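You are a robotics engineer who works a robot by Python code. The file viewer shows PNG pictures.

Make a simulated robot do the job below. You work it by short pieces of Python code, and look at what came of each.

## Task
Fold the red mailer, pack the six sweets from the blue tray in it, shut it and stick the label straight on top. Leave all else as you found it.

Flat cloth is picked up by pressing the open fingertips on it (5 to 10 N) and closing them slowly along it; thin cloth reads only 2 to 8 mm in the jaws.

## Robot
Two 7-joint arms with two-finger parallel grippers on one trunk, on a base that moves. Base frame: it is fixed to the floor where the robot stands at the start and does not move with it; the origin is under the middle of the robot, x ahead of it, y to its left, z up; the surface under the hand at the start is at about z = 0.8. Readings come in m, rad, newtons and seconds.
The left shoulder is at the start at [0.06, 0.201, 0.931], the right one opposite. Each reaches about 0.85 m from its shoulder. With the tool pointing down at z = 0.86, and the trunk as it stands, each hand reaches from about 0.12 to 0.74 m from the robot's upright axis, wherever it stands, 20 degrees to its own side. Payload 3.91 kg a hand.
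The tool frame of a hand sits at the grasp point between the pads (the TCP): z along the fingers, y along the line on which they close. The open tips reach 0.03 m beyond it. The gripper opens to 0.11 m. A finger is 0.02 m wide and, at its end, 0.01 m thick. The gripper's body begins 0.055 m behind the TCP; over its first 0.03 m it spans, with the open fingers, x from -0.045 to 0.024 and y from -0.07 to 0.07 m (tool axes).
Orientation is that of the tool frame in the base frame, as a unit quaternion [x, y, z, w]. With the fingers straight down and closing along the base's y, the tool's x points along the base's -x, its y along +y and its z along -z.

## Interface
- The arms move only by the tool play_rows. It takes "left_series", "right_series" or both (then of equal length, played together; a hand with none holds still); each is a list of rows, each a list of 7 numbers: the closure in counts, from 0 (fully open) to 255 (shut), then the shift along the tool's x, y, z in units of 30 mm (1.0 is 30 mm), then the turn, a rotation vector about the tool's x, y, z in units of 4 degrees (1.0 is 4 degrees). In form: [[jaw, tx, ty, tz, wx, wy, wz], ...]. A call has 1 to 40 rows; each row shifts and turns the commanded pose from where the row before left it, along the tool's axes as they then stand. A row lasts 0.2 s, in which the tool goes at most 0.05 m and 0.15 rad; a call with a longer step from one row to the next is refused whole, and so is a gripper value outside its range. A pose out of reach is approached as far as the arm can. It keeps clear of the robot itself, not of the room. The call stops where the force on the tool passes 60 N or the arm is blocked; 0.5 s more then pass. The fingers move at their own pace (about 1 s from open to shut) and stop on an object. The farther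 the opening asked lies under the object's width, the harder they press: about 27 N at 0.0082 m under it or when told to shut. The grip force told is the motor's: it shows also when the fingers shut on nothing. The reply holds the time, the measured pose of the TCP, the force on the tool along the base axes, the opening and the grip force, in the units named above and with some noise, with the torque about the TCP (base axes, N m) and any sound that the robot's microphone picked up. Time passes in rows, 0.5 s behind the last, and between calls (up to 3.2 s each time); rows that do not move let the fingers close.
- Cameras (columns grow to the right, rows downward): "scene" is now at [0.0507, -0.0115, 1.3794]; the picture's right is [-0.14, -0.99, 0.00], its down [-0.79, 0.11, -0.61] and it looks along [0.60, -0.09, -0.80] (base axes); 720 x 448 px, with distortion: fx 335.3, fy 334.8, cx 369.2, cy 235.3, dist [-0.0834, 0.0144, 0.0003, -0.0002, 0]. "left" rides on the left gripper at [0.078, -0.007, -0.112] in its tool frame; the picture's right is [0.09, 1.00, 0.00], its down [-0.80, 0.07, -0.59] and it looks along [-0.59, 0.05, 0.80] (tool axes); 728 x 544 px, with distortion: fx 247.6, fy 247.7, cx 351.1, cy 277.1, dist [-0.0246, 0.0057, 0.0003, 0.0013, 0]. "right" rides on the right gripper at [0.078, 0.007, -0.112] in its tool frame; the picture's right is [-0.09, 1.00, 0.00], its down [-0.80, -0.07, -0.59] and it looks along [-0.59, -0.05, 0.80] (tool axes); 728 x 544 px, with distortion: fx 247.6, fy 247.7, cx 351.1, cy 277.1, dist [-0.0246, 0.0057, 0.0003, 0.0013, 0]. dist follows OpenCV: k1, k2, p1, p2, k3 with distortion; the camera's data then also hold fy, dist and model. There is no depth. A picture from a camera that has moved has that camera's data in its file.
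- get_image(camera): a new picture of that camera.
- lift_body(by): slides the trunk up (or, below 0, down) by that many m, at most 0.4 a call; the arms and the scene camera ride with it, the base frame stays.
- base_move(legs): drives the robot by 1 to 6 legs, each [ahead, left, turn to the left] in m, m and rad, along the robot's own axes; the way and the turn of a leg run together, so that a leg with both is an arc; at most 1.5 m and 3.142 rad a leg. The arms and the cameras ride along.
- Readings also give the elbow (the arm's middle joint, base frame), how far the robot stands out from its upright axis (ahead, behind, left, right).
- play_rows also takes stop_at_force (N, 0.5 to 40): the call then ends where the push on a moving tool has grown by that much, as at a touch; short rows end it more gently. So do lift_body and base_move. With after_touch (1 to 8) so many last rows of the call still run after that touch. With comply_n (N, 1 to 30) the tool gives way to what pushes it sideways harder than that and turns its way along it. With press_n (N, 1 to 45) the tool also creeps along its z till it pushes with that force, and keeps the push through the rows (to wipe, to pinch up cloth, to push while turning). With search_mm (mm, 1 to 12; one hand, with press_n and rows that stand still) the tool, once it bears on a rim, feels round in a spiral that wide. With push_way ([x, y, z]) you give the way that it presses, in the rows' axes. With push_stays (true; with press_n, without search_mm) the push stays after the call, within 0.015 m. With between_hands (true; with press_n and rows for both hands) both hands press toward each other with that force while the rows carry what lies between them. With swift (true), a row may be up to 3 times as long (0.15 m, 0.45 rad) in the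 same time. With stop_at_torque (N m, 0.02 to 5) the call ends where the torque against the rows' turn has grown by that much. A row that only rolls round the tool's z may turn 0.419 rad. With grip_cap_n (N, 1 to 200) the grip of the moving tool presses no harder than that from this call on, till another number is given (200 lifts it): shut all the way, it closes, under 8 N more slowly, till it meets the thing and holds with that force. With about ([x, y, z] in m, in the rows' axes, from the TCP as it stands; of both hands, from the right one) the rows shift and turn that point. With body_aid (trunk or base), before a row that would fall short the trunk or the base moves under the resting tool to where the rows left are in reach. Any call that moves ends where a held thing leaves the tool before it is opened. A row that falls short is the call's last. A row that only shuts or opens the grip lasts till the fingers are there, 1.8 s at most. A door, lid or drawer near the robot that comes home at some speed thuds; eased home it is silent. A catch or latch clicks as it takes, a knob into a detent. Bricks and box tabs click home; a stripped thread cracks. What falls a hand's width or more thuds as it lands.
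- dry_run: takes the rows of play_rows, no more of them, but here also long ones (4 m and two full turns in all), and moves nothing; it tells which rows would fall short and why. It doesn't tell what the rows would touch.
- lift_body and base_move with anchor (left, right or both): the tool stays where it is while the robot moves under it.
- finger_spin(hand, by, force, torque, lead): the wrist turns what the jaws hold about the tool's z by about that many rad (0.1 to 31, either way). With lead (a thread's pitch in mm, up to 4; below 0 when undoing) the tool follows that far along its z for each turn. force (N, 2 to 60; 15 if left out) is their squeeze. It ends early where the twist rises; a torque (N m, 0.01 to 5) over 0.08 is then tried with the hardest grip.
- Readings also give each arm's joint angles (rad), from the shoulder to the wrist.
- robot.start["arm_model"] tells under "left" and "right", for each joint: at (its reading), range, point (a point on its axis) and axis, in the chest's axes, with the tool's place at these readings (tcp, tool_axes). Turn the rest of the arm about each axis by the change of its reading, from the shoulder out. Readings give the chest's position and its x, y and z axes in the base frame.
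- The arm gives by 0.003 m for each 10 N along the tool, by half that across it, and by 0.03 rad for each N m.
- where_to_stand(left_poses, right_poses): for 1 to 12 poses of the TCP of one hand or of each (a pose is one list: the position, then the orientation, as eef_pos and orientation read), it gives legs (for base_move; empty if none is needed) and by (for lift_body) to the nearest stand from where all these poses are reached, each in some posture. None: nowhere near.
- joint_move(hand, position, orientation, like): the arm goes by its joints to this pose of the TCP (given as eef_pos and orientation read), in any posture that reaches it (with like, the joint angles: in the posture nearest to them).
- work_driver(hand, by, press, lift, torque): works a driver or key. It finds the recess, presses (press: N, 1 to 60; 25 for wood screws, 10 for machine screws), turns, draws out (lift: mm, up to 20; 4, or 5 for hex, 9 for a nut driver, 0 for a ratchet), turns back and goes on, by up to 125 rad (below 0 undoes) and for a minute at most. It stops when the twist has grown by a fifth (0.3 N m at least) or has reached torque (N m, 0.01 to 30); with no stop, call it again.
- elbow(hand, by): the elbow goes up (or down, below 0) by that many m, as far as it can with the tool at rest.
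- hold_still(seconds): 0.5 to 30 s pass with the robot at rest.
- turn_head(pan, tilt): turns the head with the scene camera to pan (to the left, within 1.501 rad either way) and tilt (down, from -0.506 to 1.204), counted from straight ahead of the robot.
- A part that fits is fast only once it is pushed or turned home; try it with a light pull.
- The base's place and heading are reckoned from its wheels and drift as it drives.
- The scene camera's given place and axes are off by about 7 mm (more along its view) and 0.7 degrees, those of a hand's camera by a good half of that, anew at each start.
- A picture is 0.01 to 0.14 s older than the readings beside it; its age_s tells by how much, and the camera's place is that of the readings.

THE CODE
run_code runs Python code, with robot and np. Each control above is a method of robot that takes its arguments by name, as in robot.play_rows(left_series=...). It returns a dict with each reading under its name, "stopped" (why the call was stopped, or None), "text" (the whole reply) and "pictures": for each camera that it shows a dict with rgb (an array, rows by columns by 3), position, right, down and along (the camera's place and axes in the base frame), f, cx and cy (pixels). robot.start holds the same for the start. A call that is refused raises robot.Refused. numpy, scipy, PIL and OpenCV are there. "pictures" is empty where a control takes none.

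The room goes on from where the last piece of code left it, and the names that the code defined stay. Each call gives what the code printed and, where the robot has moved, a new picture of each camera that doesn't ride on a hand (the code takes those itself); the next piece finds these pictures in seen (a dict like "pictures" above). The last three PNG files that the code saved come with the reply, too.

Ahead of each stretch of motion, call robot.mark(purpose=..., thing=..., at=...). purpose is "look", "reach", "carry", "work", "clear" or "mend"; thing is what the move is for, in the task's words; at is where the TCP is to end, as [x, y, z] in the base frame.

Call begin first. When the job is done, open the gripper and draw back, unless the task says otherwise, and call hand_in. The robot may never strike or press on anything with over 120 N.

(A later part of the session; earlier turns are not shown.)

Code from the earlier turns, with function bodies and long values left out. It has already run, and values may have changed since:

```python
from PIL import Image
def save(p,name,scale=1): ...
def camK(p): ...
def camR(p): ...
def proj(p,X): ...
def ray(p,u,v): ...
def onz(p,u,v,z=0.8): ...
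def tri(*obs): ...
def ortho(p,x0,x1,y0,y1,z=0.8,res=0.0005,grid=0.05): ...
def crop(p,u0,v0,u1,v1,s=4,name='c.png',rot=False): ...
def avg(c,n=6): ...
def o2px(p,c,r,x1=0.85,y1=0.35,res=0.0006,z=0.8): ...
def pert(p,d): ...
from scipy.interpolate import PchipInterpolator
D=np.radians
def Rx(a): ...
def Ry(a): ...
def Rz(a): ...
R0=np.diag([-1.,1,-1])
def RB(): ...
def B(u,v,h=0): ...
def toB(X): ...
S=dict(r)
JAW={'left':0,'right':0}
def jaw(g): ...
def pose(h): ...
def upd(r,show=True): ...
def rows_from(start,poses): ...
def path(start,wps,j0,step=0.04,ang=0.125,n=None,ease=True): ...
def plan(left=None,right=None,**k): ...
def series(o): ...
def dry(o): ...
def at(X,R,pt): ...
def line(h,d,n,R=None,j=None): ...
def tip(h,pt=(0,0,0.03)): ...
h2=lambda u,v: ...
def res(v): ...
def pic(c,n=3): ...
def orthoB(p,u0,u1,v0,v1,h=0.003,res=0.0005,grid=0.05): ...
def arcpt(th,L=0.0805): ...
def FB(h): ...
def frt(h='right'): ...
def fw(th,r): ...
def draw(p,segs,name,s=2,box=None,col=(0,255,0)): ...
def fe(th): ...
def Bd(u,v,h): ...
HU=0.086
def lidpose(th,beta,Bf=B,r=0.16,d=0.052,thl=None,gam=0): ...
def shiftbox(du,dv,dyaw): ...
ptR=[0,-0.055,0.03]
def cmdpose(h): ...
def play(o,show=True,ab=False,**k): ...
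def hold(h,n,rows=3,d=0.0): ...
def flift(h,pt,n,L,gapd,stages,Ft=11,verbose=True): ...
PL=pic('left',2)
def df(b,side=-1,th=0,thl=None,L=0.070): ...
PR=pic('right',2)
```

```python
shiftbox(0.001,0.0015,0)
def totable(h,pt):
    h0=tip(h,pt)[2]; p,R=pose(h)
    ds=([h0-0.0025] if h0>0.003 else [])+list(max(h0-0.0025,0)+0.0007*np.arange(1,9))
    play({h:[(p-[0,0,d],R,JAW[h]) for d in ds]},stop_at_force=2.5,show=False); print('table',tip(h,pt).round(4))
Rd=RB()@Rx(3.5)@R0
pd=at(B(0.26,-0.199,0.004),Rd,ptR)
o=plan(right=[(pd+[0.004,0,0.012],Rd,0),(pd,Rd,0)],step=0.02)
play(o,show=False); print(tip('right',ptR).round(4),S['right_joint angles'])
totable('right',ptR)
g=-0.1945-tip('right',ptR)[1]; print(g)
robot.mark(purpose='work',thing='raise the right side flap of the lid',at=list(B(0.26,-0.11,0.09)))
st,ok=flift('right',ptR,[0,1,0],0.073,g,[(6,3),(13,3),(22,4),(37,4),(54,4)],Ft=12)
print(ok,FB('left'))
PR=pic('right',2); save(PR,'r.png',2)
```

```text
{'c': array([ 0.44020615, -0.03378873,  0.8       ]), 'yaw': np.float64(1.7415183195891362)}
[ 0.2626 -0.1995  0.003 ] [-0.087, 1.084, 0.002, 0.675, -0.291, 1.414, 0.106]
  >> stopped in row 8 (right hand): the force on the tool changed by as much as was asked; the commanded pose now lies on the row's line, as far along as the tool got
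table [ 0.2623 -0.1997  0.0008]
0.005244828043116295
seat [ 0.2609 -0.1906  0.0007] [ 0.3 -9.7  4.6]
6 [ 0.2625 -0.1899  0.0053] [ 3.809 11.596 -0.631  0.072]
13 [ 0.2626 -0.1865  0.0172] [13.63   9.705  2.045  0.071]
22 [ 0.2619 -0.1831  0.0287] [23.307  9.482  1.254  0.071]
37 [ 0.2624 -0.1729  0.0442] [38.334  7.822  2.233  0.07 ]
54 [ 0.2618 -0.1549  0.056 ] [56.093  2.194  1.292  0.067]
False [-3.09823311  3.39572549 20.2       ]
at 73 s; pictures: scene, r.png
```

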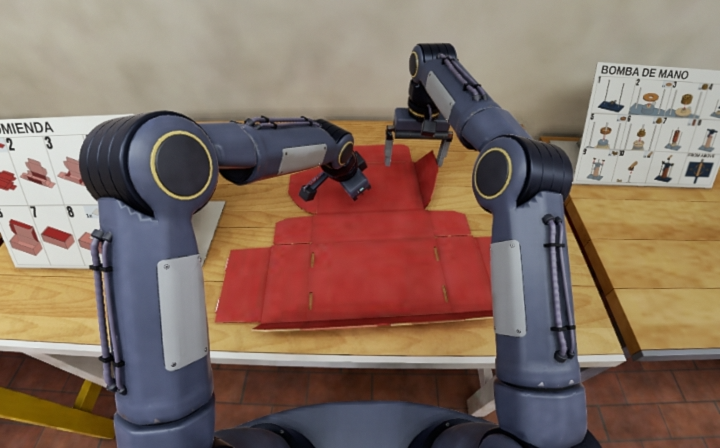

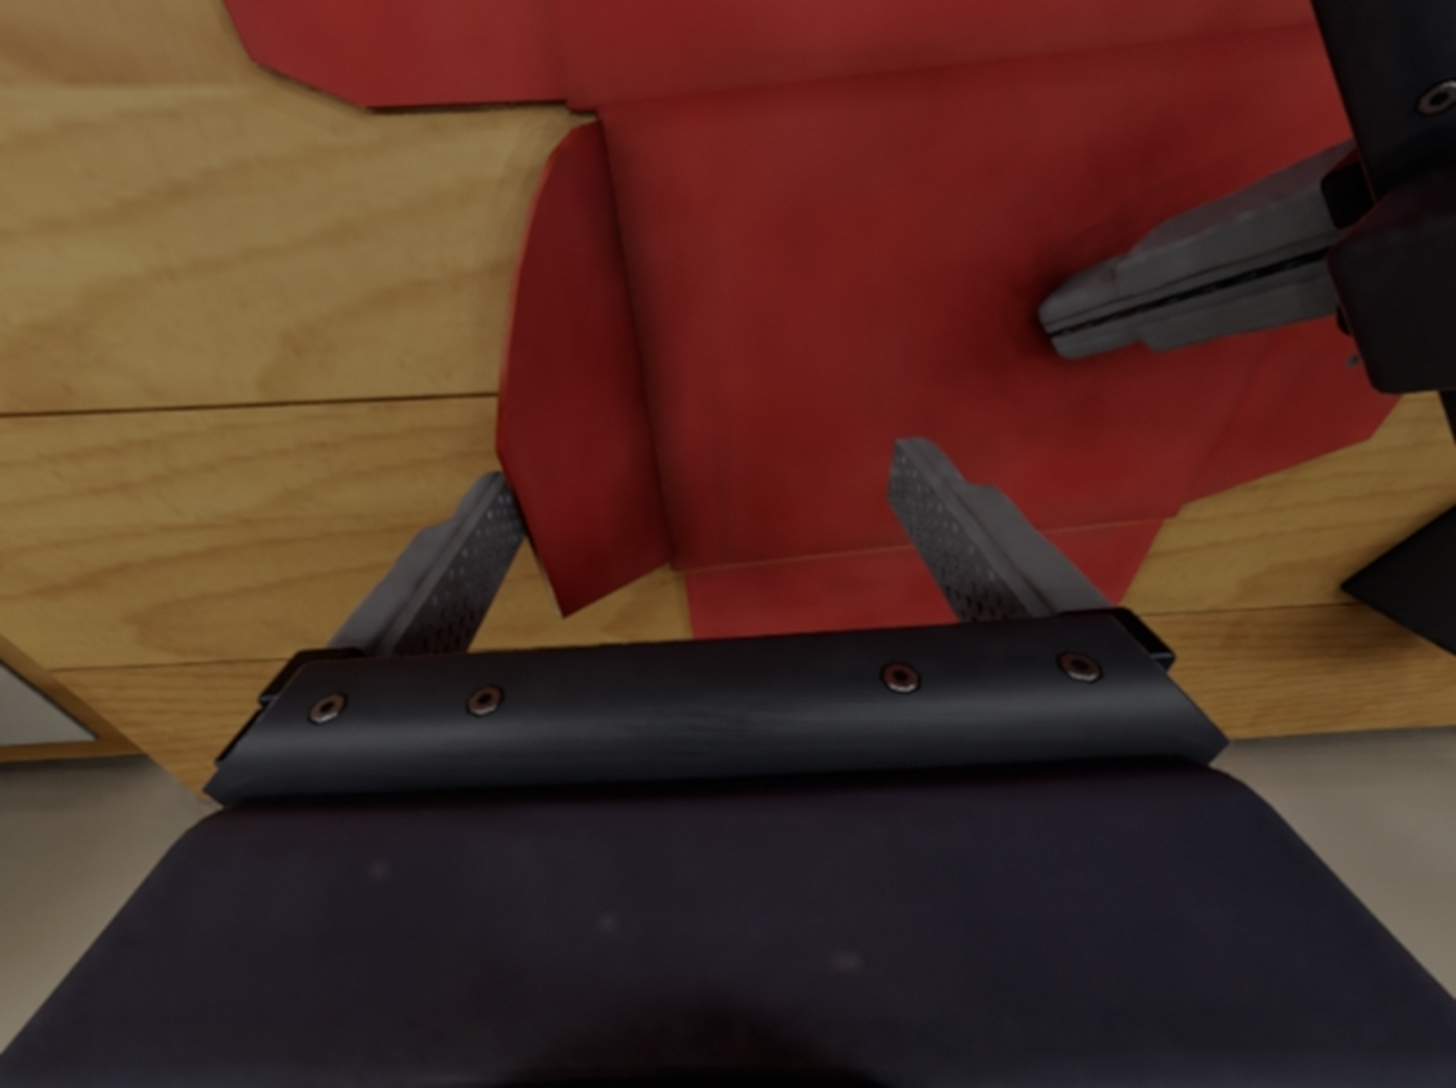

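```python
def flap_pose(beta,tipd,gap,u=0.246,off=0.002,ang=None):
    ang=beta if ang is None else ang
    R=RB()@Rx(90-beta)@R0
    X=B(u,-0.1215-tipd*np.cos(D(ang))-off*np.sin(D(ang)),0.002+tipd*np.sin(D(ang))-off*np.cos(D(ang)))
    return at(X,R,[0,-gap/2,0.03]),R,jaw(gap)
w=[flap_pose(65,0.064,0.08,u=0.257,ang=53),flap_pose(46,0.052,0.04,u=0.25,ang=46),flap_pose(45,0.026,0.02)]
robot.mark(purpose='reach',thing='pinch the right side flap of the lid',at=list(w[-1][0]))
o=plan(right=w,step=0.012,ang=0.09); print(len(o['right']))
o['right']+= [flap_pose(45,0.024,0.011),flap_pose(45,0.024,0.003)[:2]+(255,)]+[flap_pose(45,0.024,0.003)[:2]+(255,)]*2
play(o)
PR=pic('right',2); save(PR,'r.png',2)
```

```text
13
t 76.1 stopped: None
  left p [0.664  0.0128 0.8345] box [0.2251 0.0398 0.0345] z [ 0.425 -0.183 -0.886] y [0.784 0.565 0.259] F [-3.4, 3.9, 20.7] T [0.11, 0.03, 0.05] gap 0.001 0.1
  right p [ 0.6911 -0.1851  0.8392] box [ 0.2462 -0.1589  0.0392] z [-0.003  0.718 -0.696] y [-0.001  0.696  0.718] F [2.3, -3.6, 4.7] T [0.07, 0.34, 0.45] gap 0.0023 26.9
  >> right joints allow a turn about the tool's z of: [3.316, -2.967]
at 76 s; pictures: scene, r.png
```

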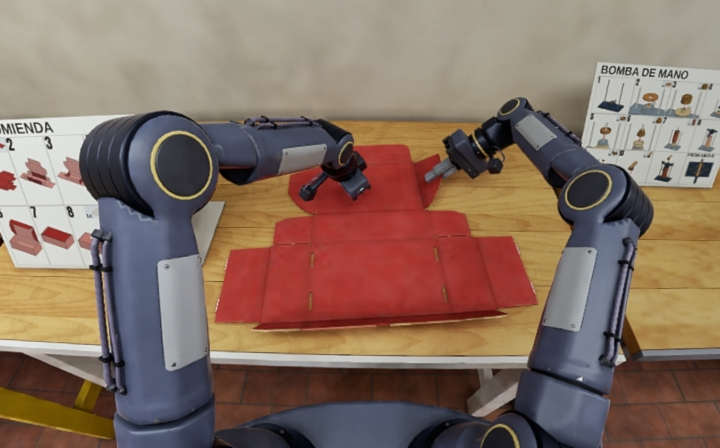

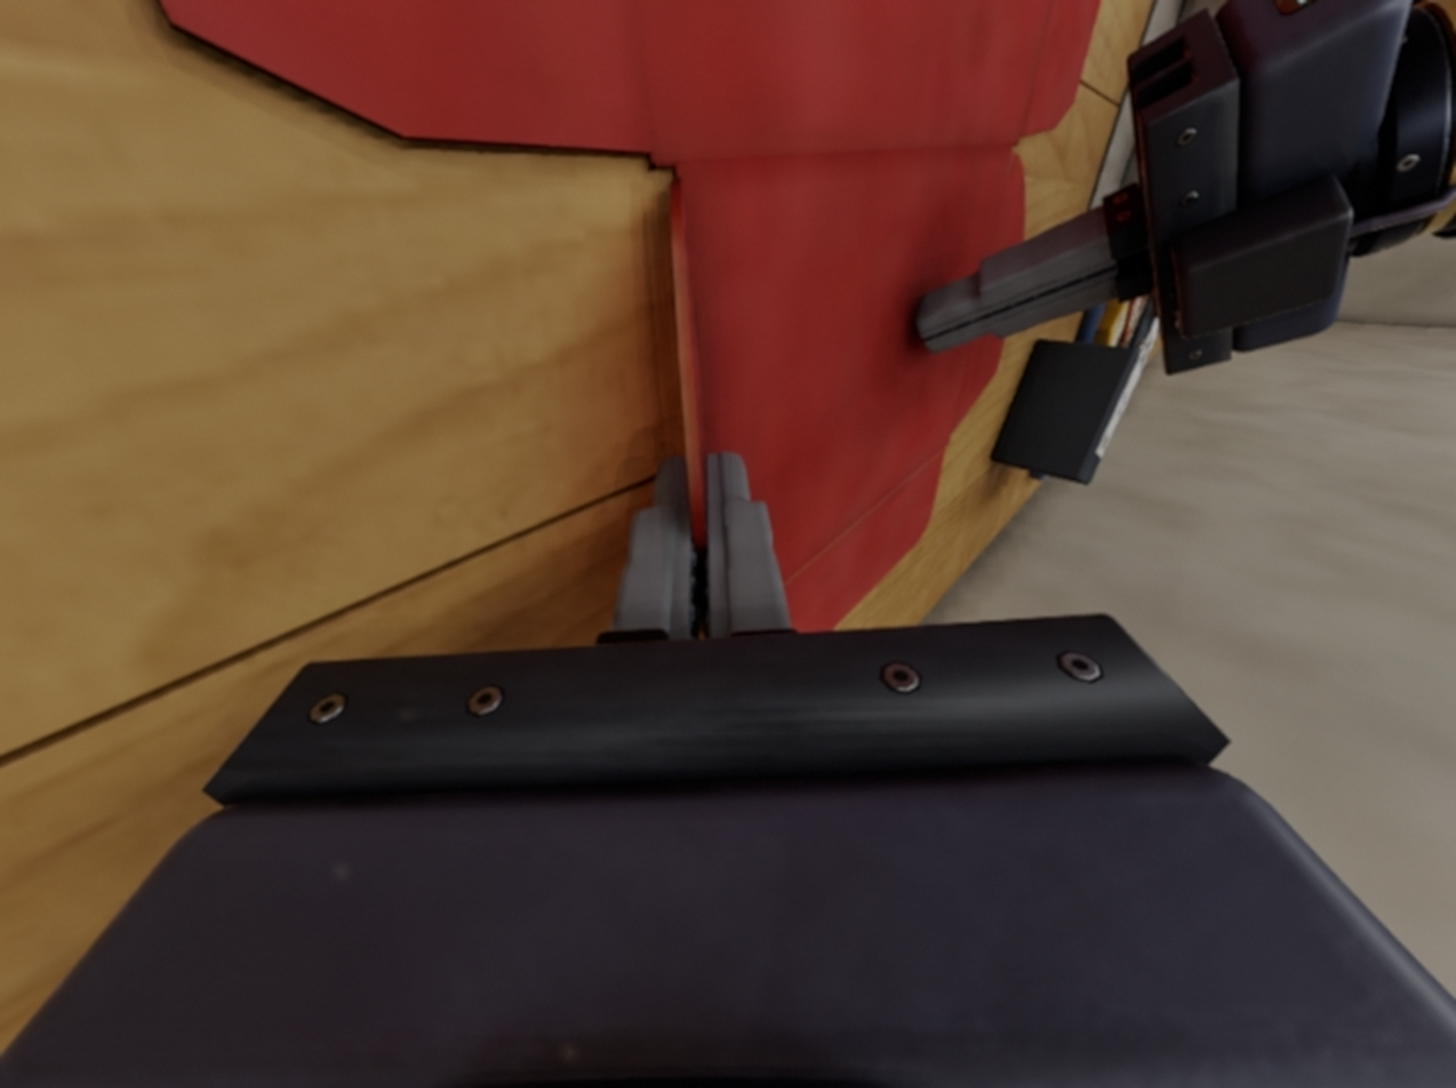

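```python
RLh=RB()@Rx(-15)@Rz(-90)@R0
pl=at(B(-0.03,0.06,0.012),RLh,[0,0,0.03]); p,R=pose('left')
robot.mark(purpose='reach',thing='mailer base, to hold it down',at=list(pl))
o=plan(left=[(p+[-0.012,0,0.022],R,250),(pl+[0.04,0,0.025],RLh,250),(pl,RLh,250)])
play(o,ab=True)
robot.mark(purpose='work',thing='hold the mailer base down',at=list(pl-[0,0,0.006]))
hold('left',16,5,0.004)
PR=pic('right',2);PL=pic('left',2)
Image.fromarray(orthoB(PL,-0.12,0.2,0.0,0.2,res=0.0003,grid=0.02)).save('o2.png')
Image.fromarray(orthoB(PR,0.1,0.36,-0.26,0.0,res=0.0003,grid=0.02)).save('o.png')
```

```text
t 78.5 stopped: None
  left p [0.4053 0.0349 0.8383] box [-0.0328  0.0697  0.0383] z [-0.008 -0.254 -0.967] y [ 1.    -0.    -0.008] F [-0.3, 0.2, 0.9] T [0.02, -0.01, 0.0] gap 0.0016 0.1
  right p [ 0.6912 -0.1846  0.8393] box [ 0.2463 -0.1584  0.0393] z [-0.006  0.716 -0.699] y [-0.004  0.699  0.716] F [0.0, -1.3, 4.1] T [0.18, 0.0, 0.09] gap 0.0022 26.5
  >> left joints allow a turn about the tool's z of: [2.793, -5.061]
hold left [-0.0332  0.062   0.0052] [-1.9  1.3 17.6]
at 80 s; pictures: scene, o2.png, o.png
```

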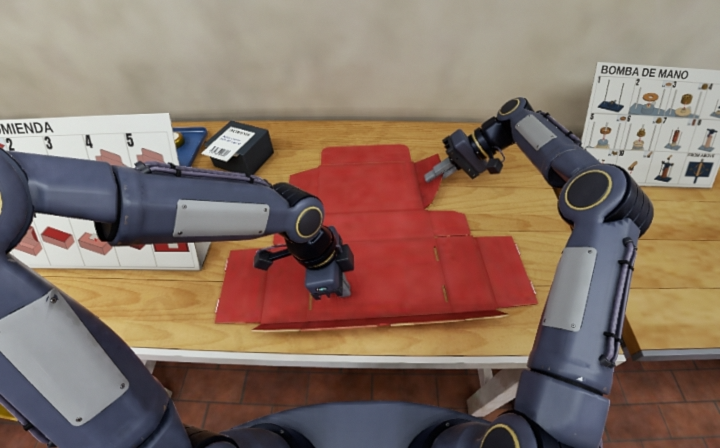

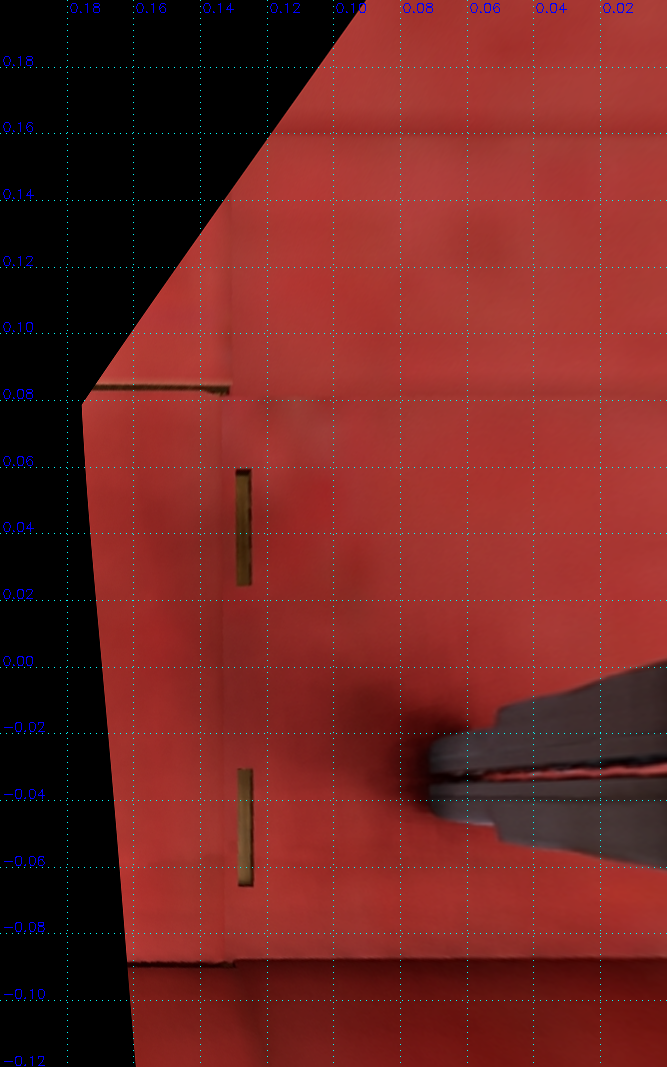

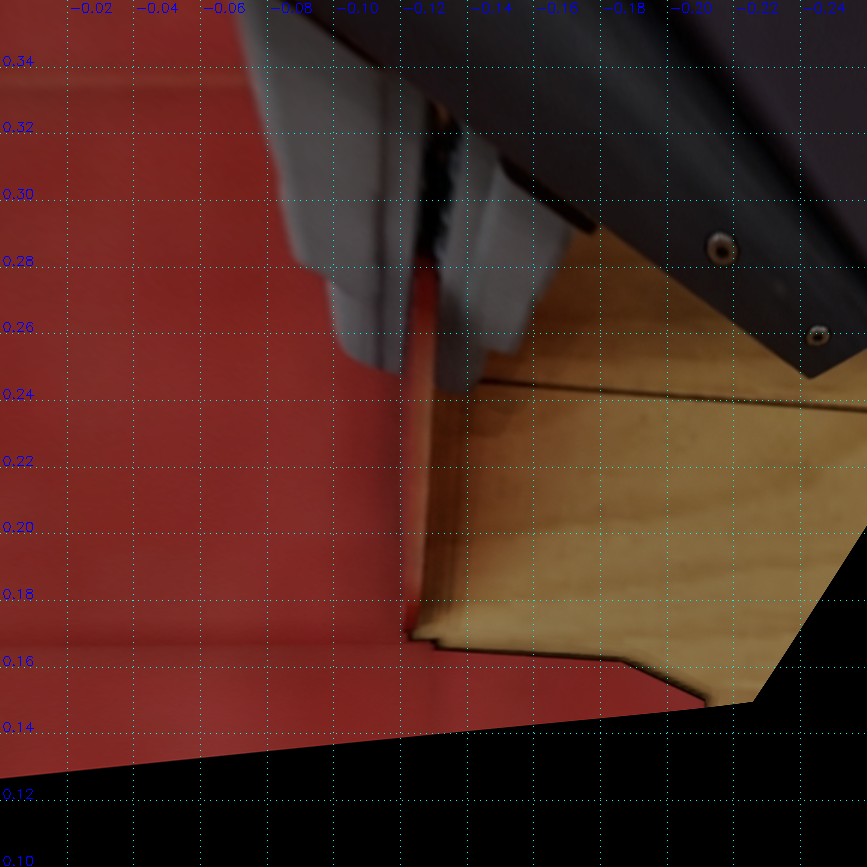

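```python
shiftbox(-0.0012,0,0.5)
def T(p,R): M=np.eye(4);M[:3,:3]=R;M[:3,3]=p;return M
G=np.linalg.inv(T(*lidpose(0,44.3,d=0.053)))@T(*pose('right')); print(G.round(4))
def lp(th,b,thl=None,dr=0):
    M=T(*lidpose(th,b,d=0.053,thl=thl,r=0.16+dr))@G; return M[:3,3],M[:3,:3],255
bet=PchipInterpolator([0,30,90,140,170],[44.3,40,15,-15,-30])
robot.mark(purpose='work',thing='fold up the back wall of the mailer',at=list(lp(90,15)[0]))
play({'right':[lp(t,bet(t)) for t in [1.5,4,8,13,19,25,30,33]]},ab=True)
if np.linalg.norm(S['right_contact_force'])<20:
    play({'right':[lp(t,bet(t)) for t in [36,41,47,53,59,65,71,77,83,87,89]]},ab=True)
PR=pic('right',2); save(PR,'r.png',2)
```

```text
{'c': array([ 0.4390067, -0.0338252,  0.8      ]), 'yaw': np.float64(2.241518319589136)}
[[ 1.0e+00 -2.4e-03 -4.6e-03 -1.0e-04]
 [ 2.5e-03  1.0e+00  3.5e-03 -4.0e-04]
 [ 4.6e-03 -3.5e-03  1.0e+00 -6.0e-04]
 [ 0.0e+00  0.0e+00  0.0e+00  1.0e+00]]
t 81.8 stopped: None
  left p [0.4044 0.0359 0.8352] box [-0.0319  0.071   0.0352] z [-0.007 -0.257 -0.967] y [ 1.    -0.006 -0.006] F [-3.6, 0.9, 16.6] T [0.04, 0.08, -0.02] gap 0.0016 0.0
  right p [ 0.6475 -0.1898  0.9181] box [ 0.2022 -0.164   0.1181] z [ 0.353  0.771 -0.53 ] y [-0.419  0.637  0.647] F [1.0, -0.7, -4.0] T [-0.11, -0.22, -0.12] gap 0.0023 27.4
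  >> right joints allow a turn about the tool's z of: [4.014, -3.142]
t 84.4 stopped: None
  left p [0.4055 0.0338 0.8356] box [-0.0308  0.0689  0.0356] z [-0.009 -0.255 -0.967] y [ 1.    -0.009 -0.007] F [-2.7, 0.9, 17.4] T [0.09, 0.1, -0.01] gap 0.0016 0.1
  right p [ 0.5205 -0.2058  0.9626] box [ 0.0747 -0.175   0.1626] z [0.273 0.962 0.002] y [-0.962  0.273  0.011] F [2.4, -3.7, -1.6] T [-0.05, -0.12, -0.24] gap 0.0023 27.3
  >> right joints allow a turn about the tool's z of: [5.236, -2.269]
at 84 s; pictures: scene, r.png
```

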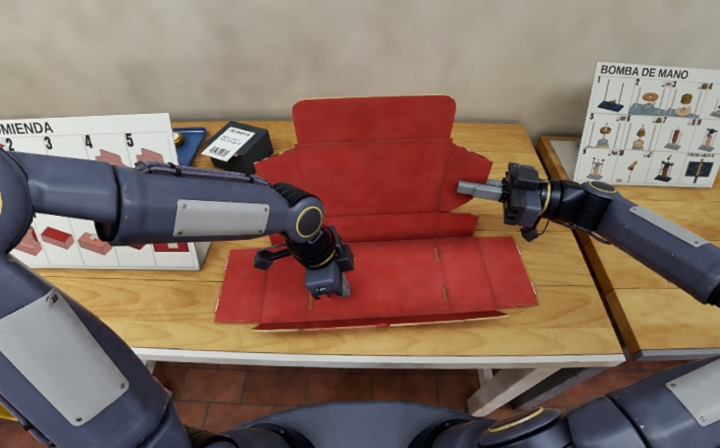

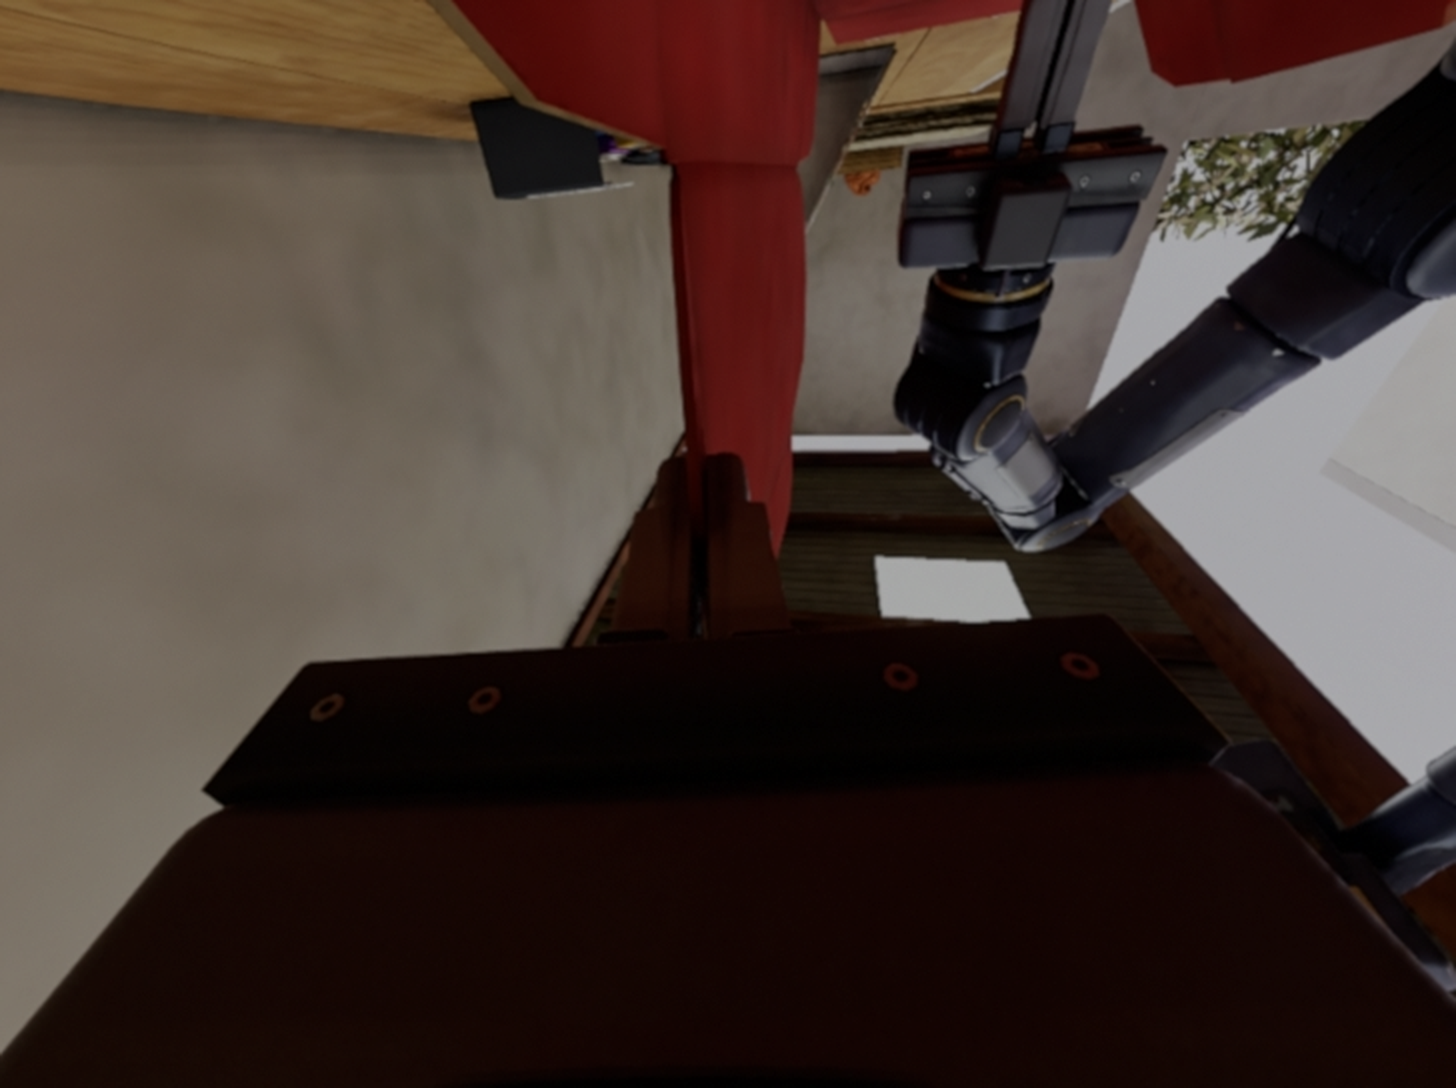

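```python
print(S['left_elbow'],S['right_elbow'])
RL3=RB()@Rx(-18)@Rz(-90)@R0
pl=at(B(-0.035,0.248,0.012),RL3,[0,0,0.03]); p,R=pose('left')
robot.mark(purpose='reach',thing='left side panel of the mailer, to hold it down',at=list(pl))
o=plan(left=[(p+[0,0.01,0.018],R,250),(pl+[0,-0.02,0.014],RL3,250),(pl,RL3,250)])
play(o,ab=True); print(S['left_elbow'])
robot.mark(purpose='work',thing='hold the mailer down',at=list(pl-[0,0,0.006]))
hold('left',20,5,0.004)
PL=pic('left',2);PS=pic('scene',2)
Image.fromarray(orthoB(PS,-0.15,0.15,-0.33,0.33,res=0.0005,grid=0.05)).save('o.png'); save(PL,'l.png',2)
```

```text
[0.245, 0.274, 1.229] [0.1891, -0.5091, 1.0465]
t 86.6 stopped: None
  left p [0.3932 0.2228 0.8397] box [-0.0357  0.2582  0.0397] z [-0.007 -0.303 -0.953] y [ 1.    -0.002 -0.007] F [0.1, -0.7, 1.0] T [-0.02, 0.0, 0.03] gap 0.0016 0.0
  right p [ 0.5201 -0.2038  0.9611] box [ 0.0744 -0.173   0.1611] z [ 0.268  0.963 -0.003] y [-0.963  0.268  0.022] F [1.2, -0.5, 1.4] T [0.0, 0.12, -0.06] gap 0.0023 27.5
  >> left joints allow a turn about the tool's z of: [1.396, -4.712]
[0.1571, 0.3329, 1.2392]
hold left [-0.0342  0.2485  0.0056] [-2.5 -1.6 22.5]
at 88 s; pictures: scene, o.png, l.png
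```

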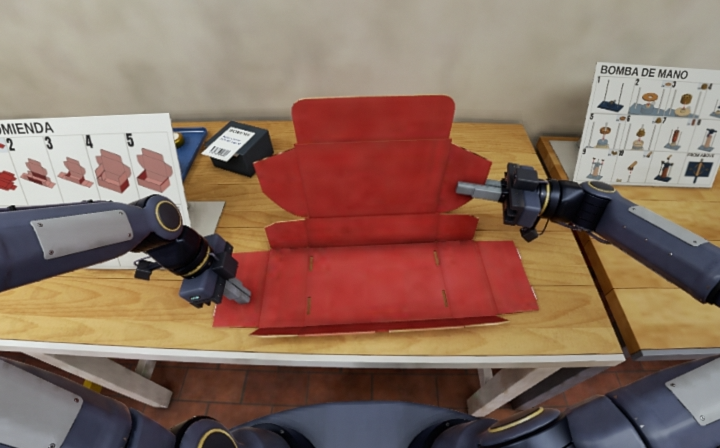

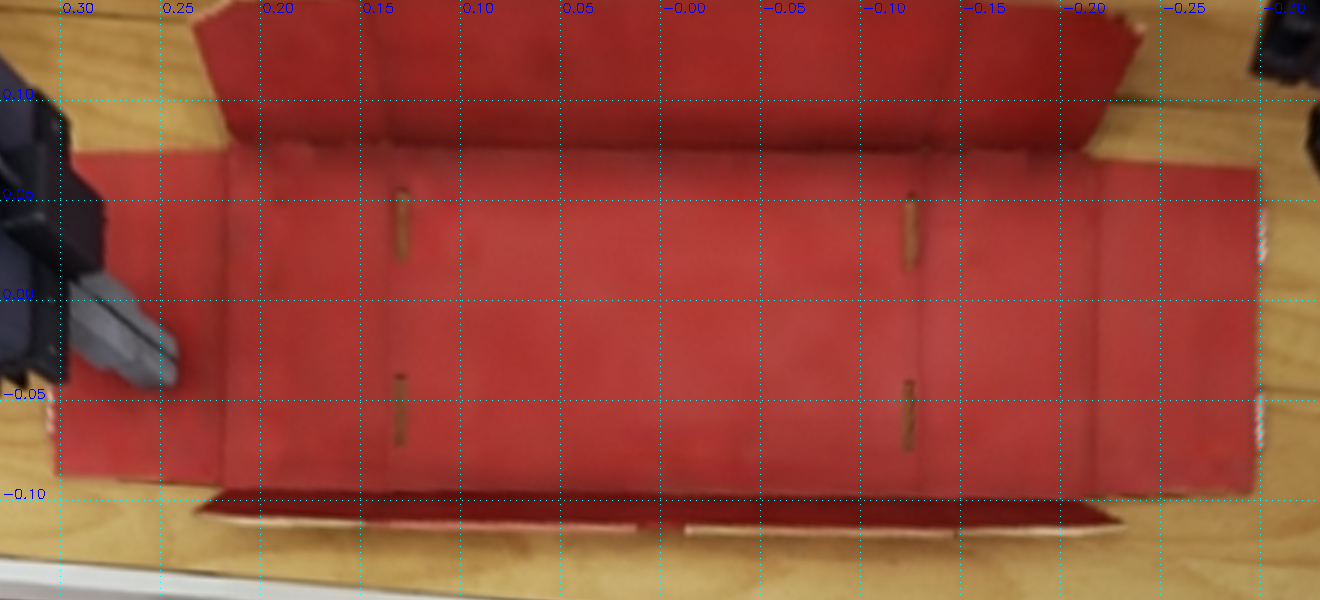

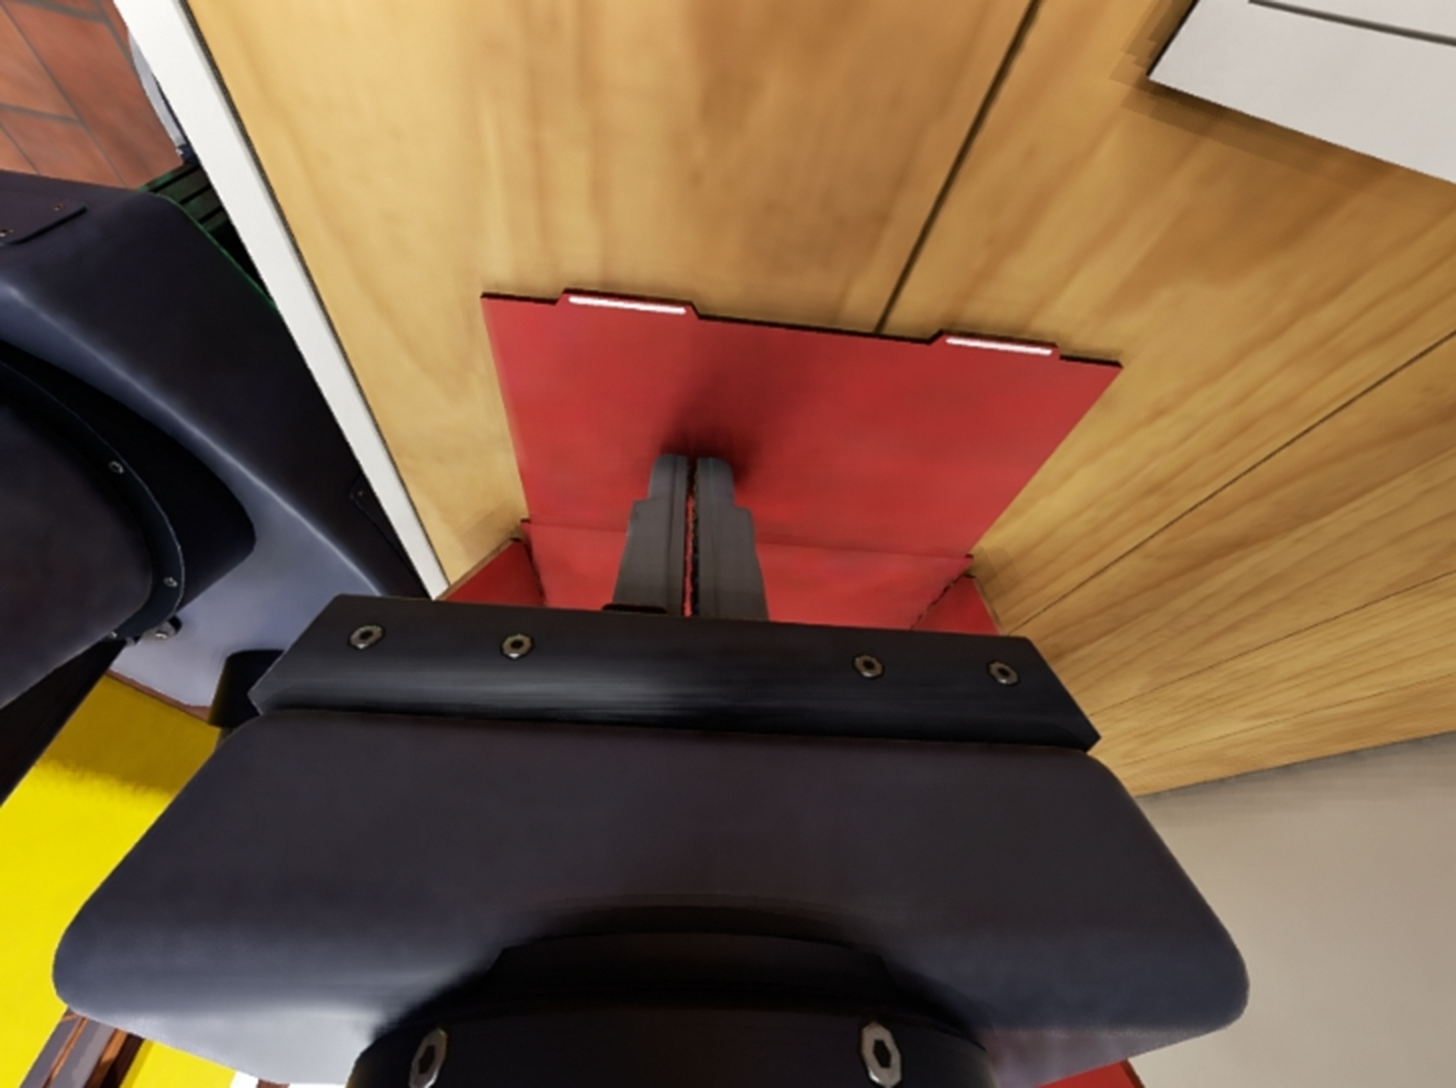

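```python
shiftbox(-0.0095,0.0025,-0.55)
robot.mark(purpose='work',thing='crease the back wall of the mailer',at=list(lp(172,-30,160)[0]))
print(toB(lp(89,15.3)[0]),toB(pose('right')[0]))
ths=[90,94,100,106,112,118,124,130,136,142,147,150]
lag=lambda t:np.interp(t,[90,120,150,172],[0,3,7,12])
o={'right':[lp(t,bet(t),t-lag(t)) for t in ths]}
p,R=pose('right'); q=o['right'][0]
o['right'][0]=(0.5*(p+q[0]),q[1],255)
dry(o)
play(o,ab=True)
PL=pic('left',2);PR=pic('right',2); save(PL,'l.png',2); save(PR,'r.png',2)
```

```text
{'c': array([ 0.42941619, -0.03169867,  0.8       ]), 'yaw': np.float64(1.6915183195891361)}
[ 0.07498523 -0.17381546  0.16231598] [ 0.08392648 -0.17595536  0.1609    ]
every row is in reach
t 90.6 stopped: None
  left p [0.3949 0.2225 0.8341] box [-0.027   0.2551  0.0341] z [ 0.001 -0.306 -0.952] y [ 1.     0.009 -0.002] F [-1.6, 0.2, 21.6] T [-0.03, 0.03, -0.03] gap 0.0016 0.1
  right p [ 0.3983 -0.207   0.909 ] box [-0.0363 -0.1743  0.109 ] z [-0.189  0.947 -0.26 ] y [-0.55  -0.322 -0.771] F [-1.5, -6.5, 15.3] T [0.34, -0.67, -0.61] gap 0.0032 27.1
  >> right joints allow a turn about the tool's z of: [6.283, -1.396]
at 93 s; pictures: scene, l.png, r.png
```

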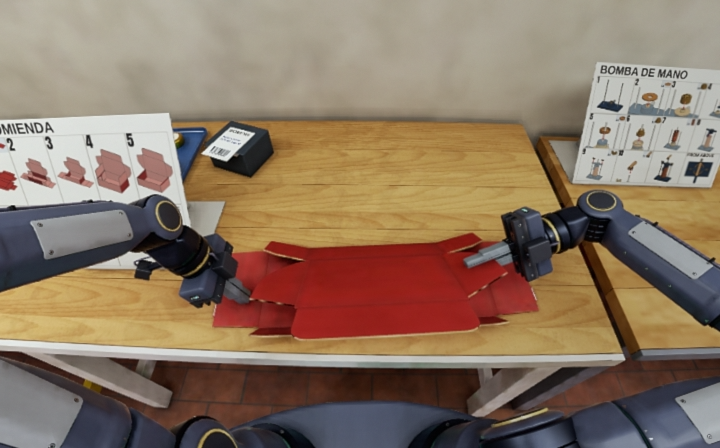

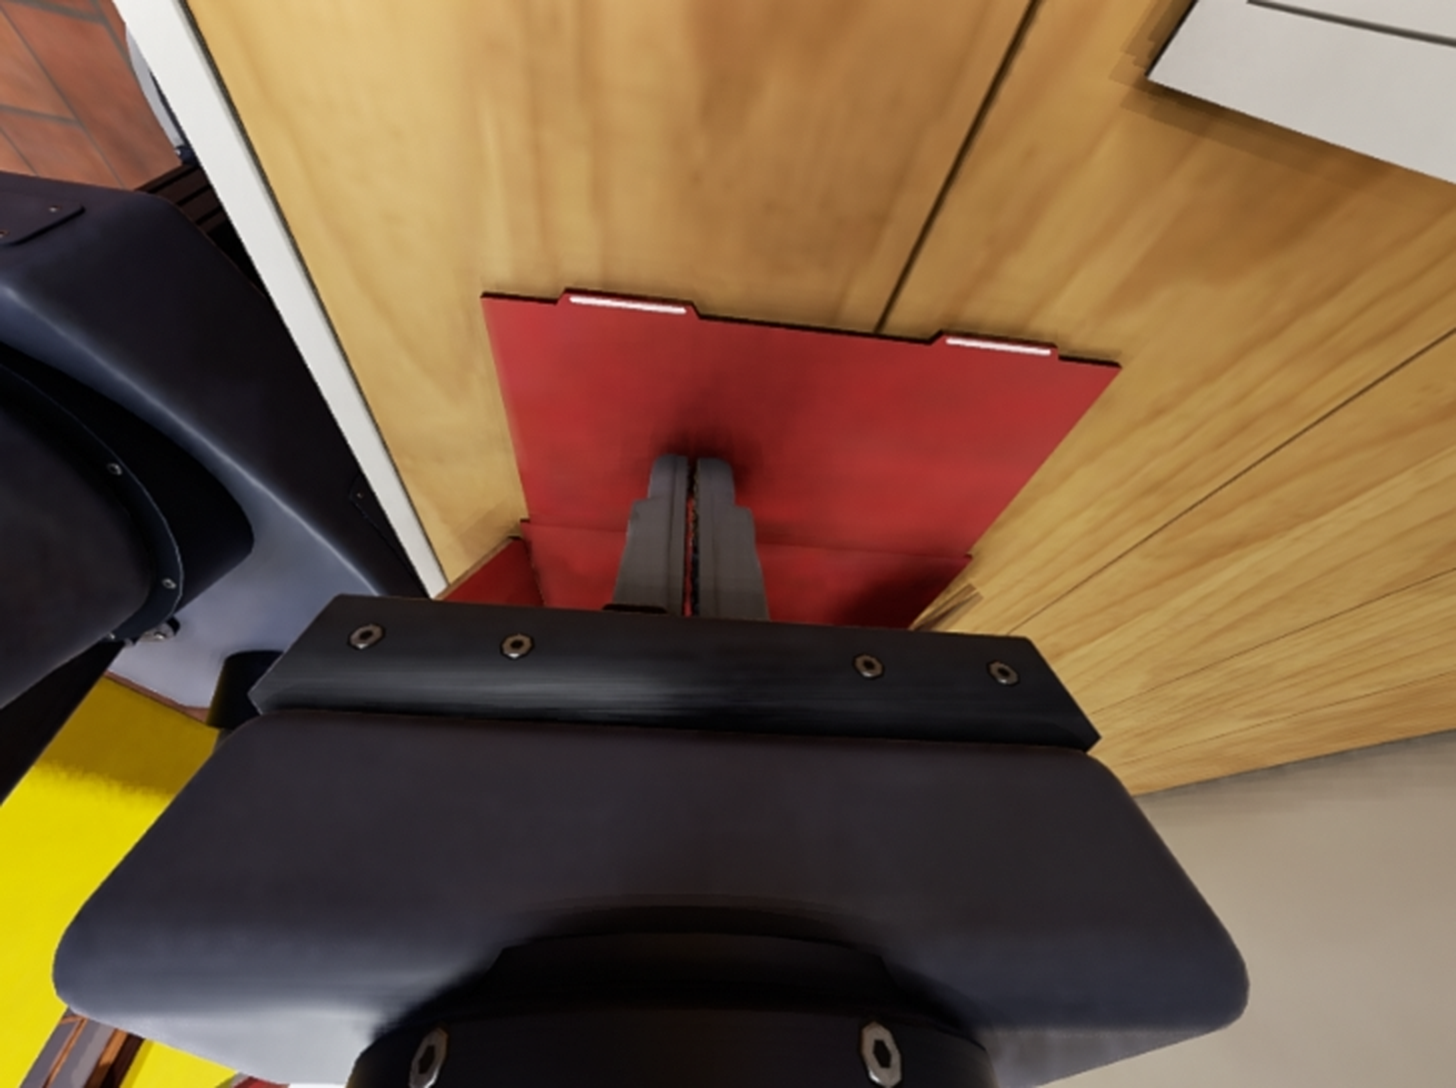

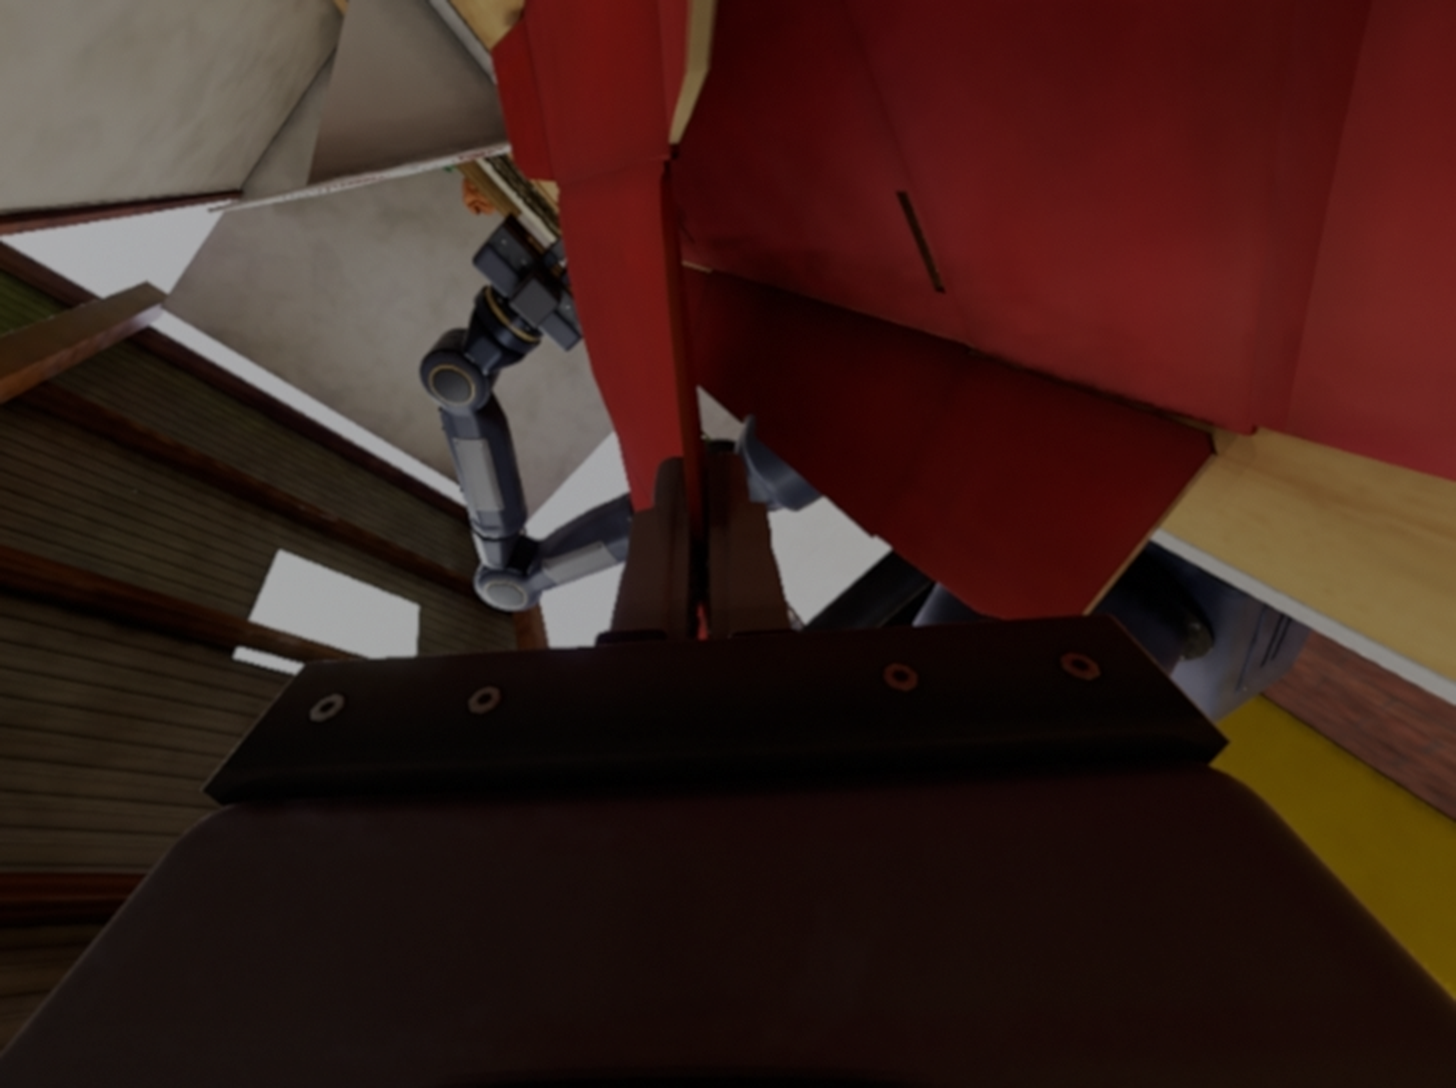

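```python
PS=pic('scene',3)
def bw(th): return [B(HU+r_*np.cos(D(th)),v,0.002+r_*np.sin(D(th))) for r_,v in [(0,-.13),(.0805,-.13),(.0805,.13),(0,.13)]]
segs=[(bw(t),c) for t,c in [(130,(0,255,0)),(140,(255,255,0)),(150,(0,255,255))]]
draw(PS,segs,'a.png',4,(200,200,560,360)); draw(PR,segs,'b.png',4,(220,0,480,200))
crop(PS,200,200,560,360,4,'c.png')
print(S['right_joint angles'])
```

```text
[1.354, 0.983, 1.393, 1.833, -0.024, 1.347, -2.606]
at 93 s; pictures: a.png, b.png, c.png
```

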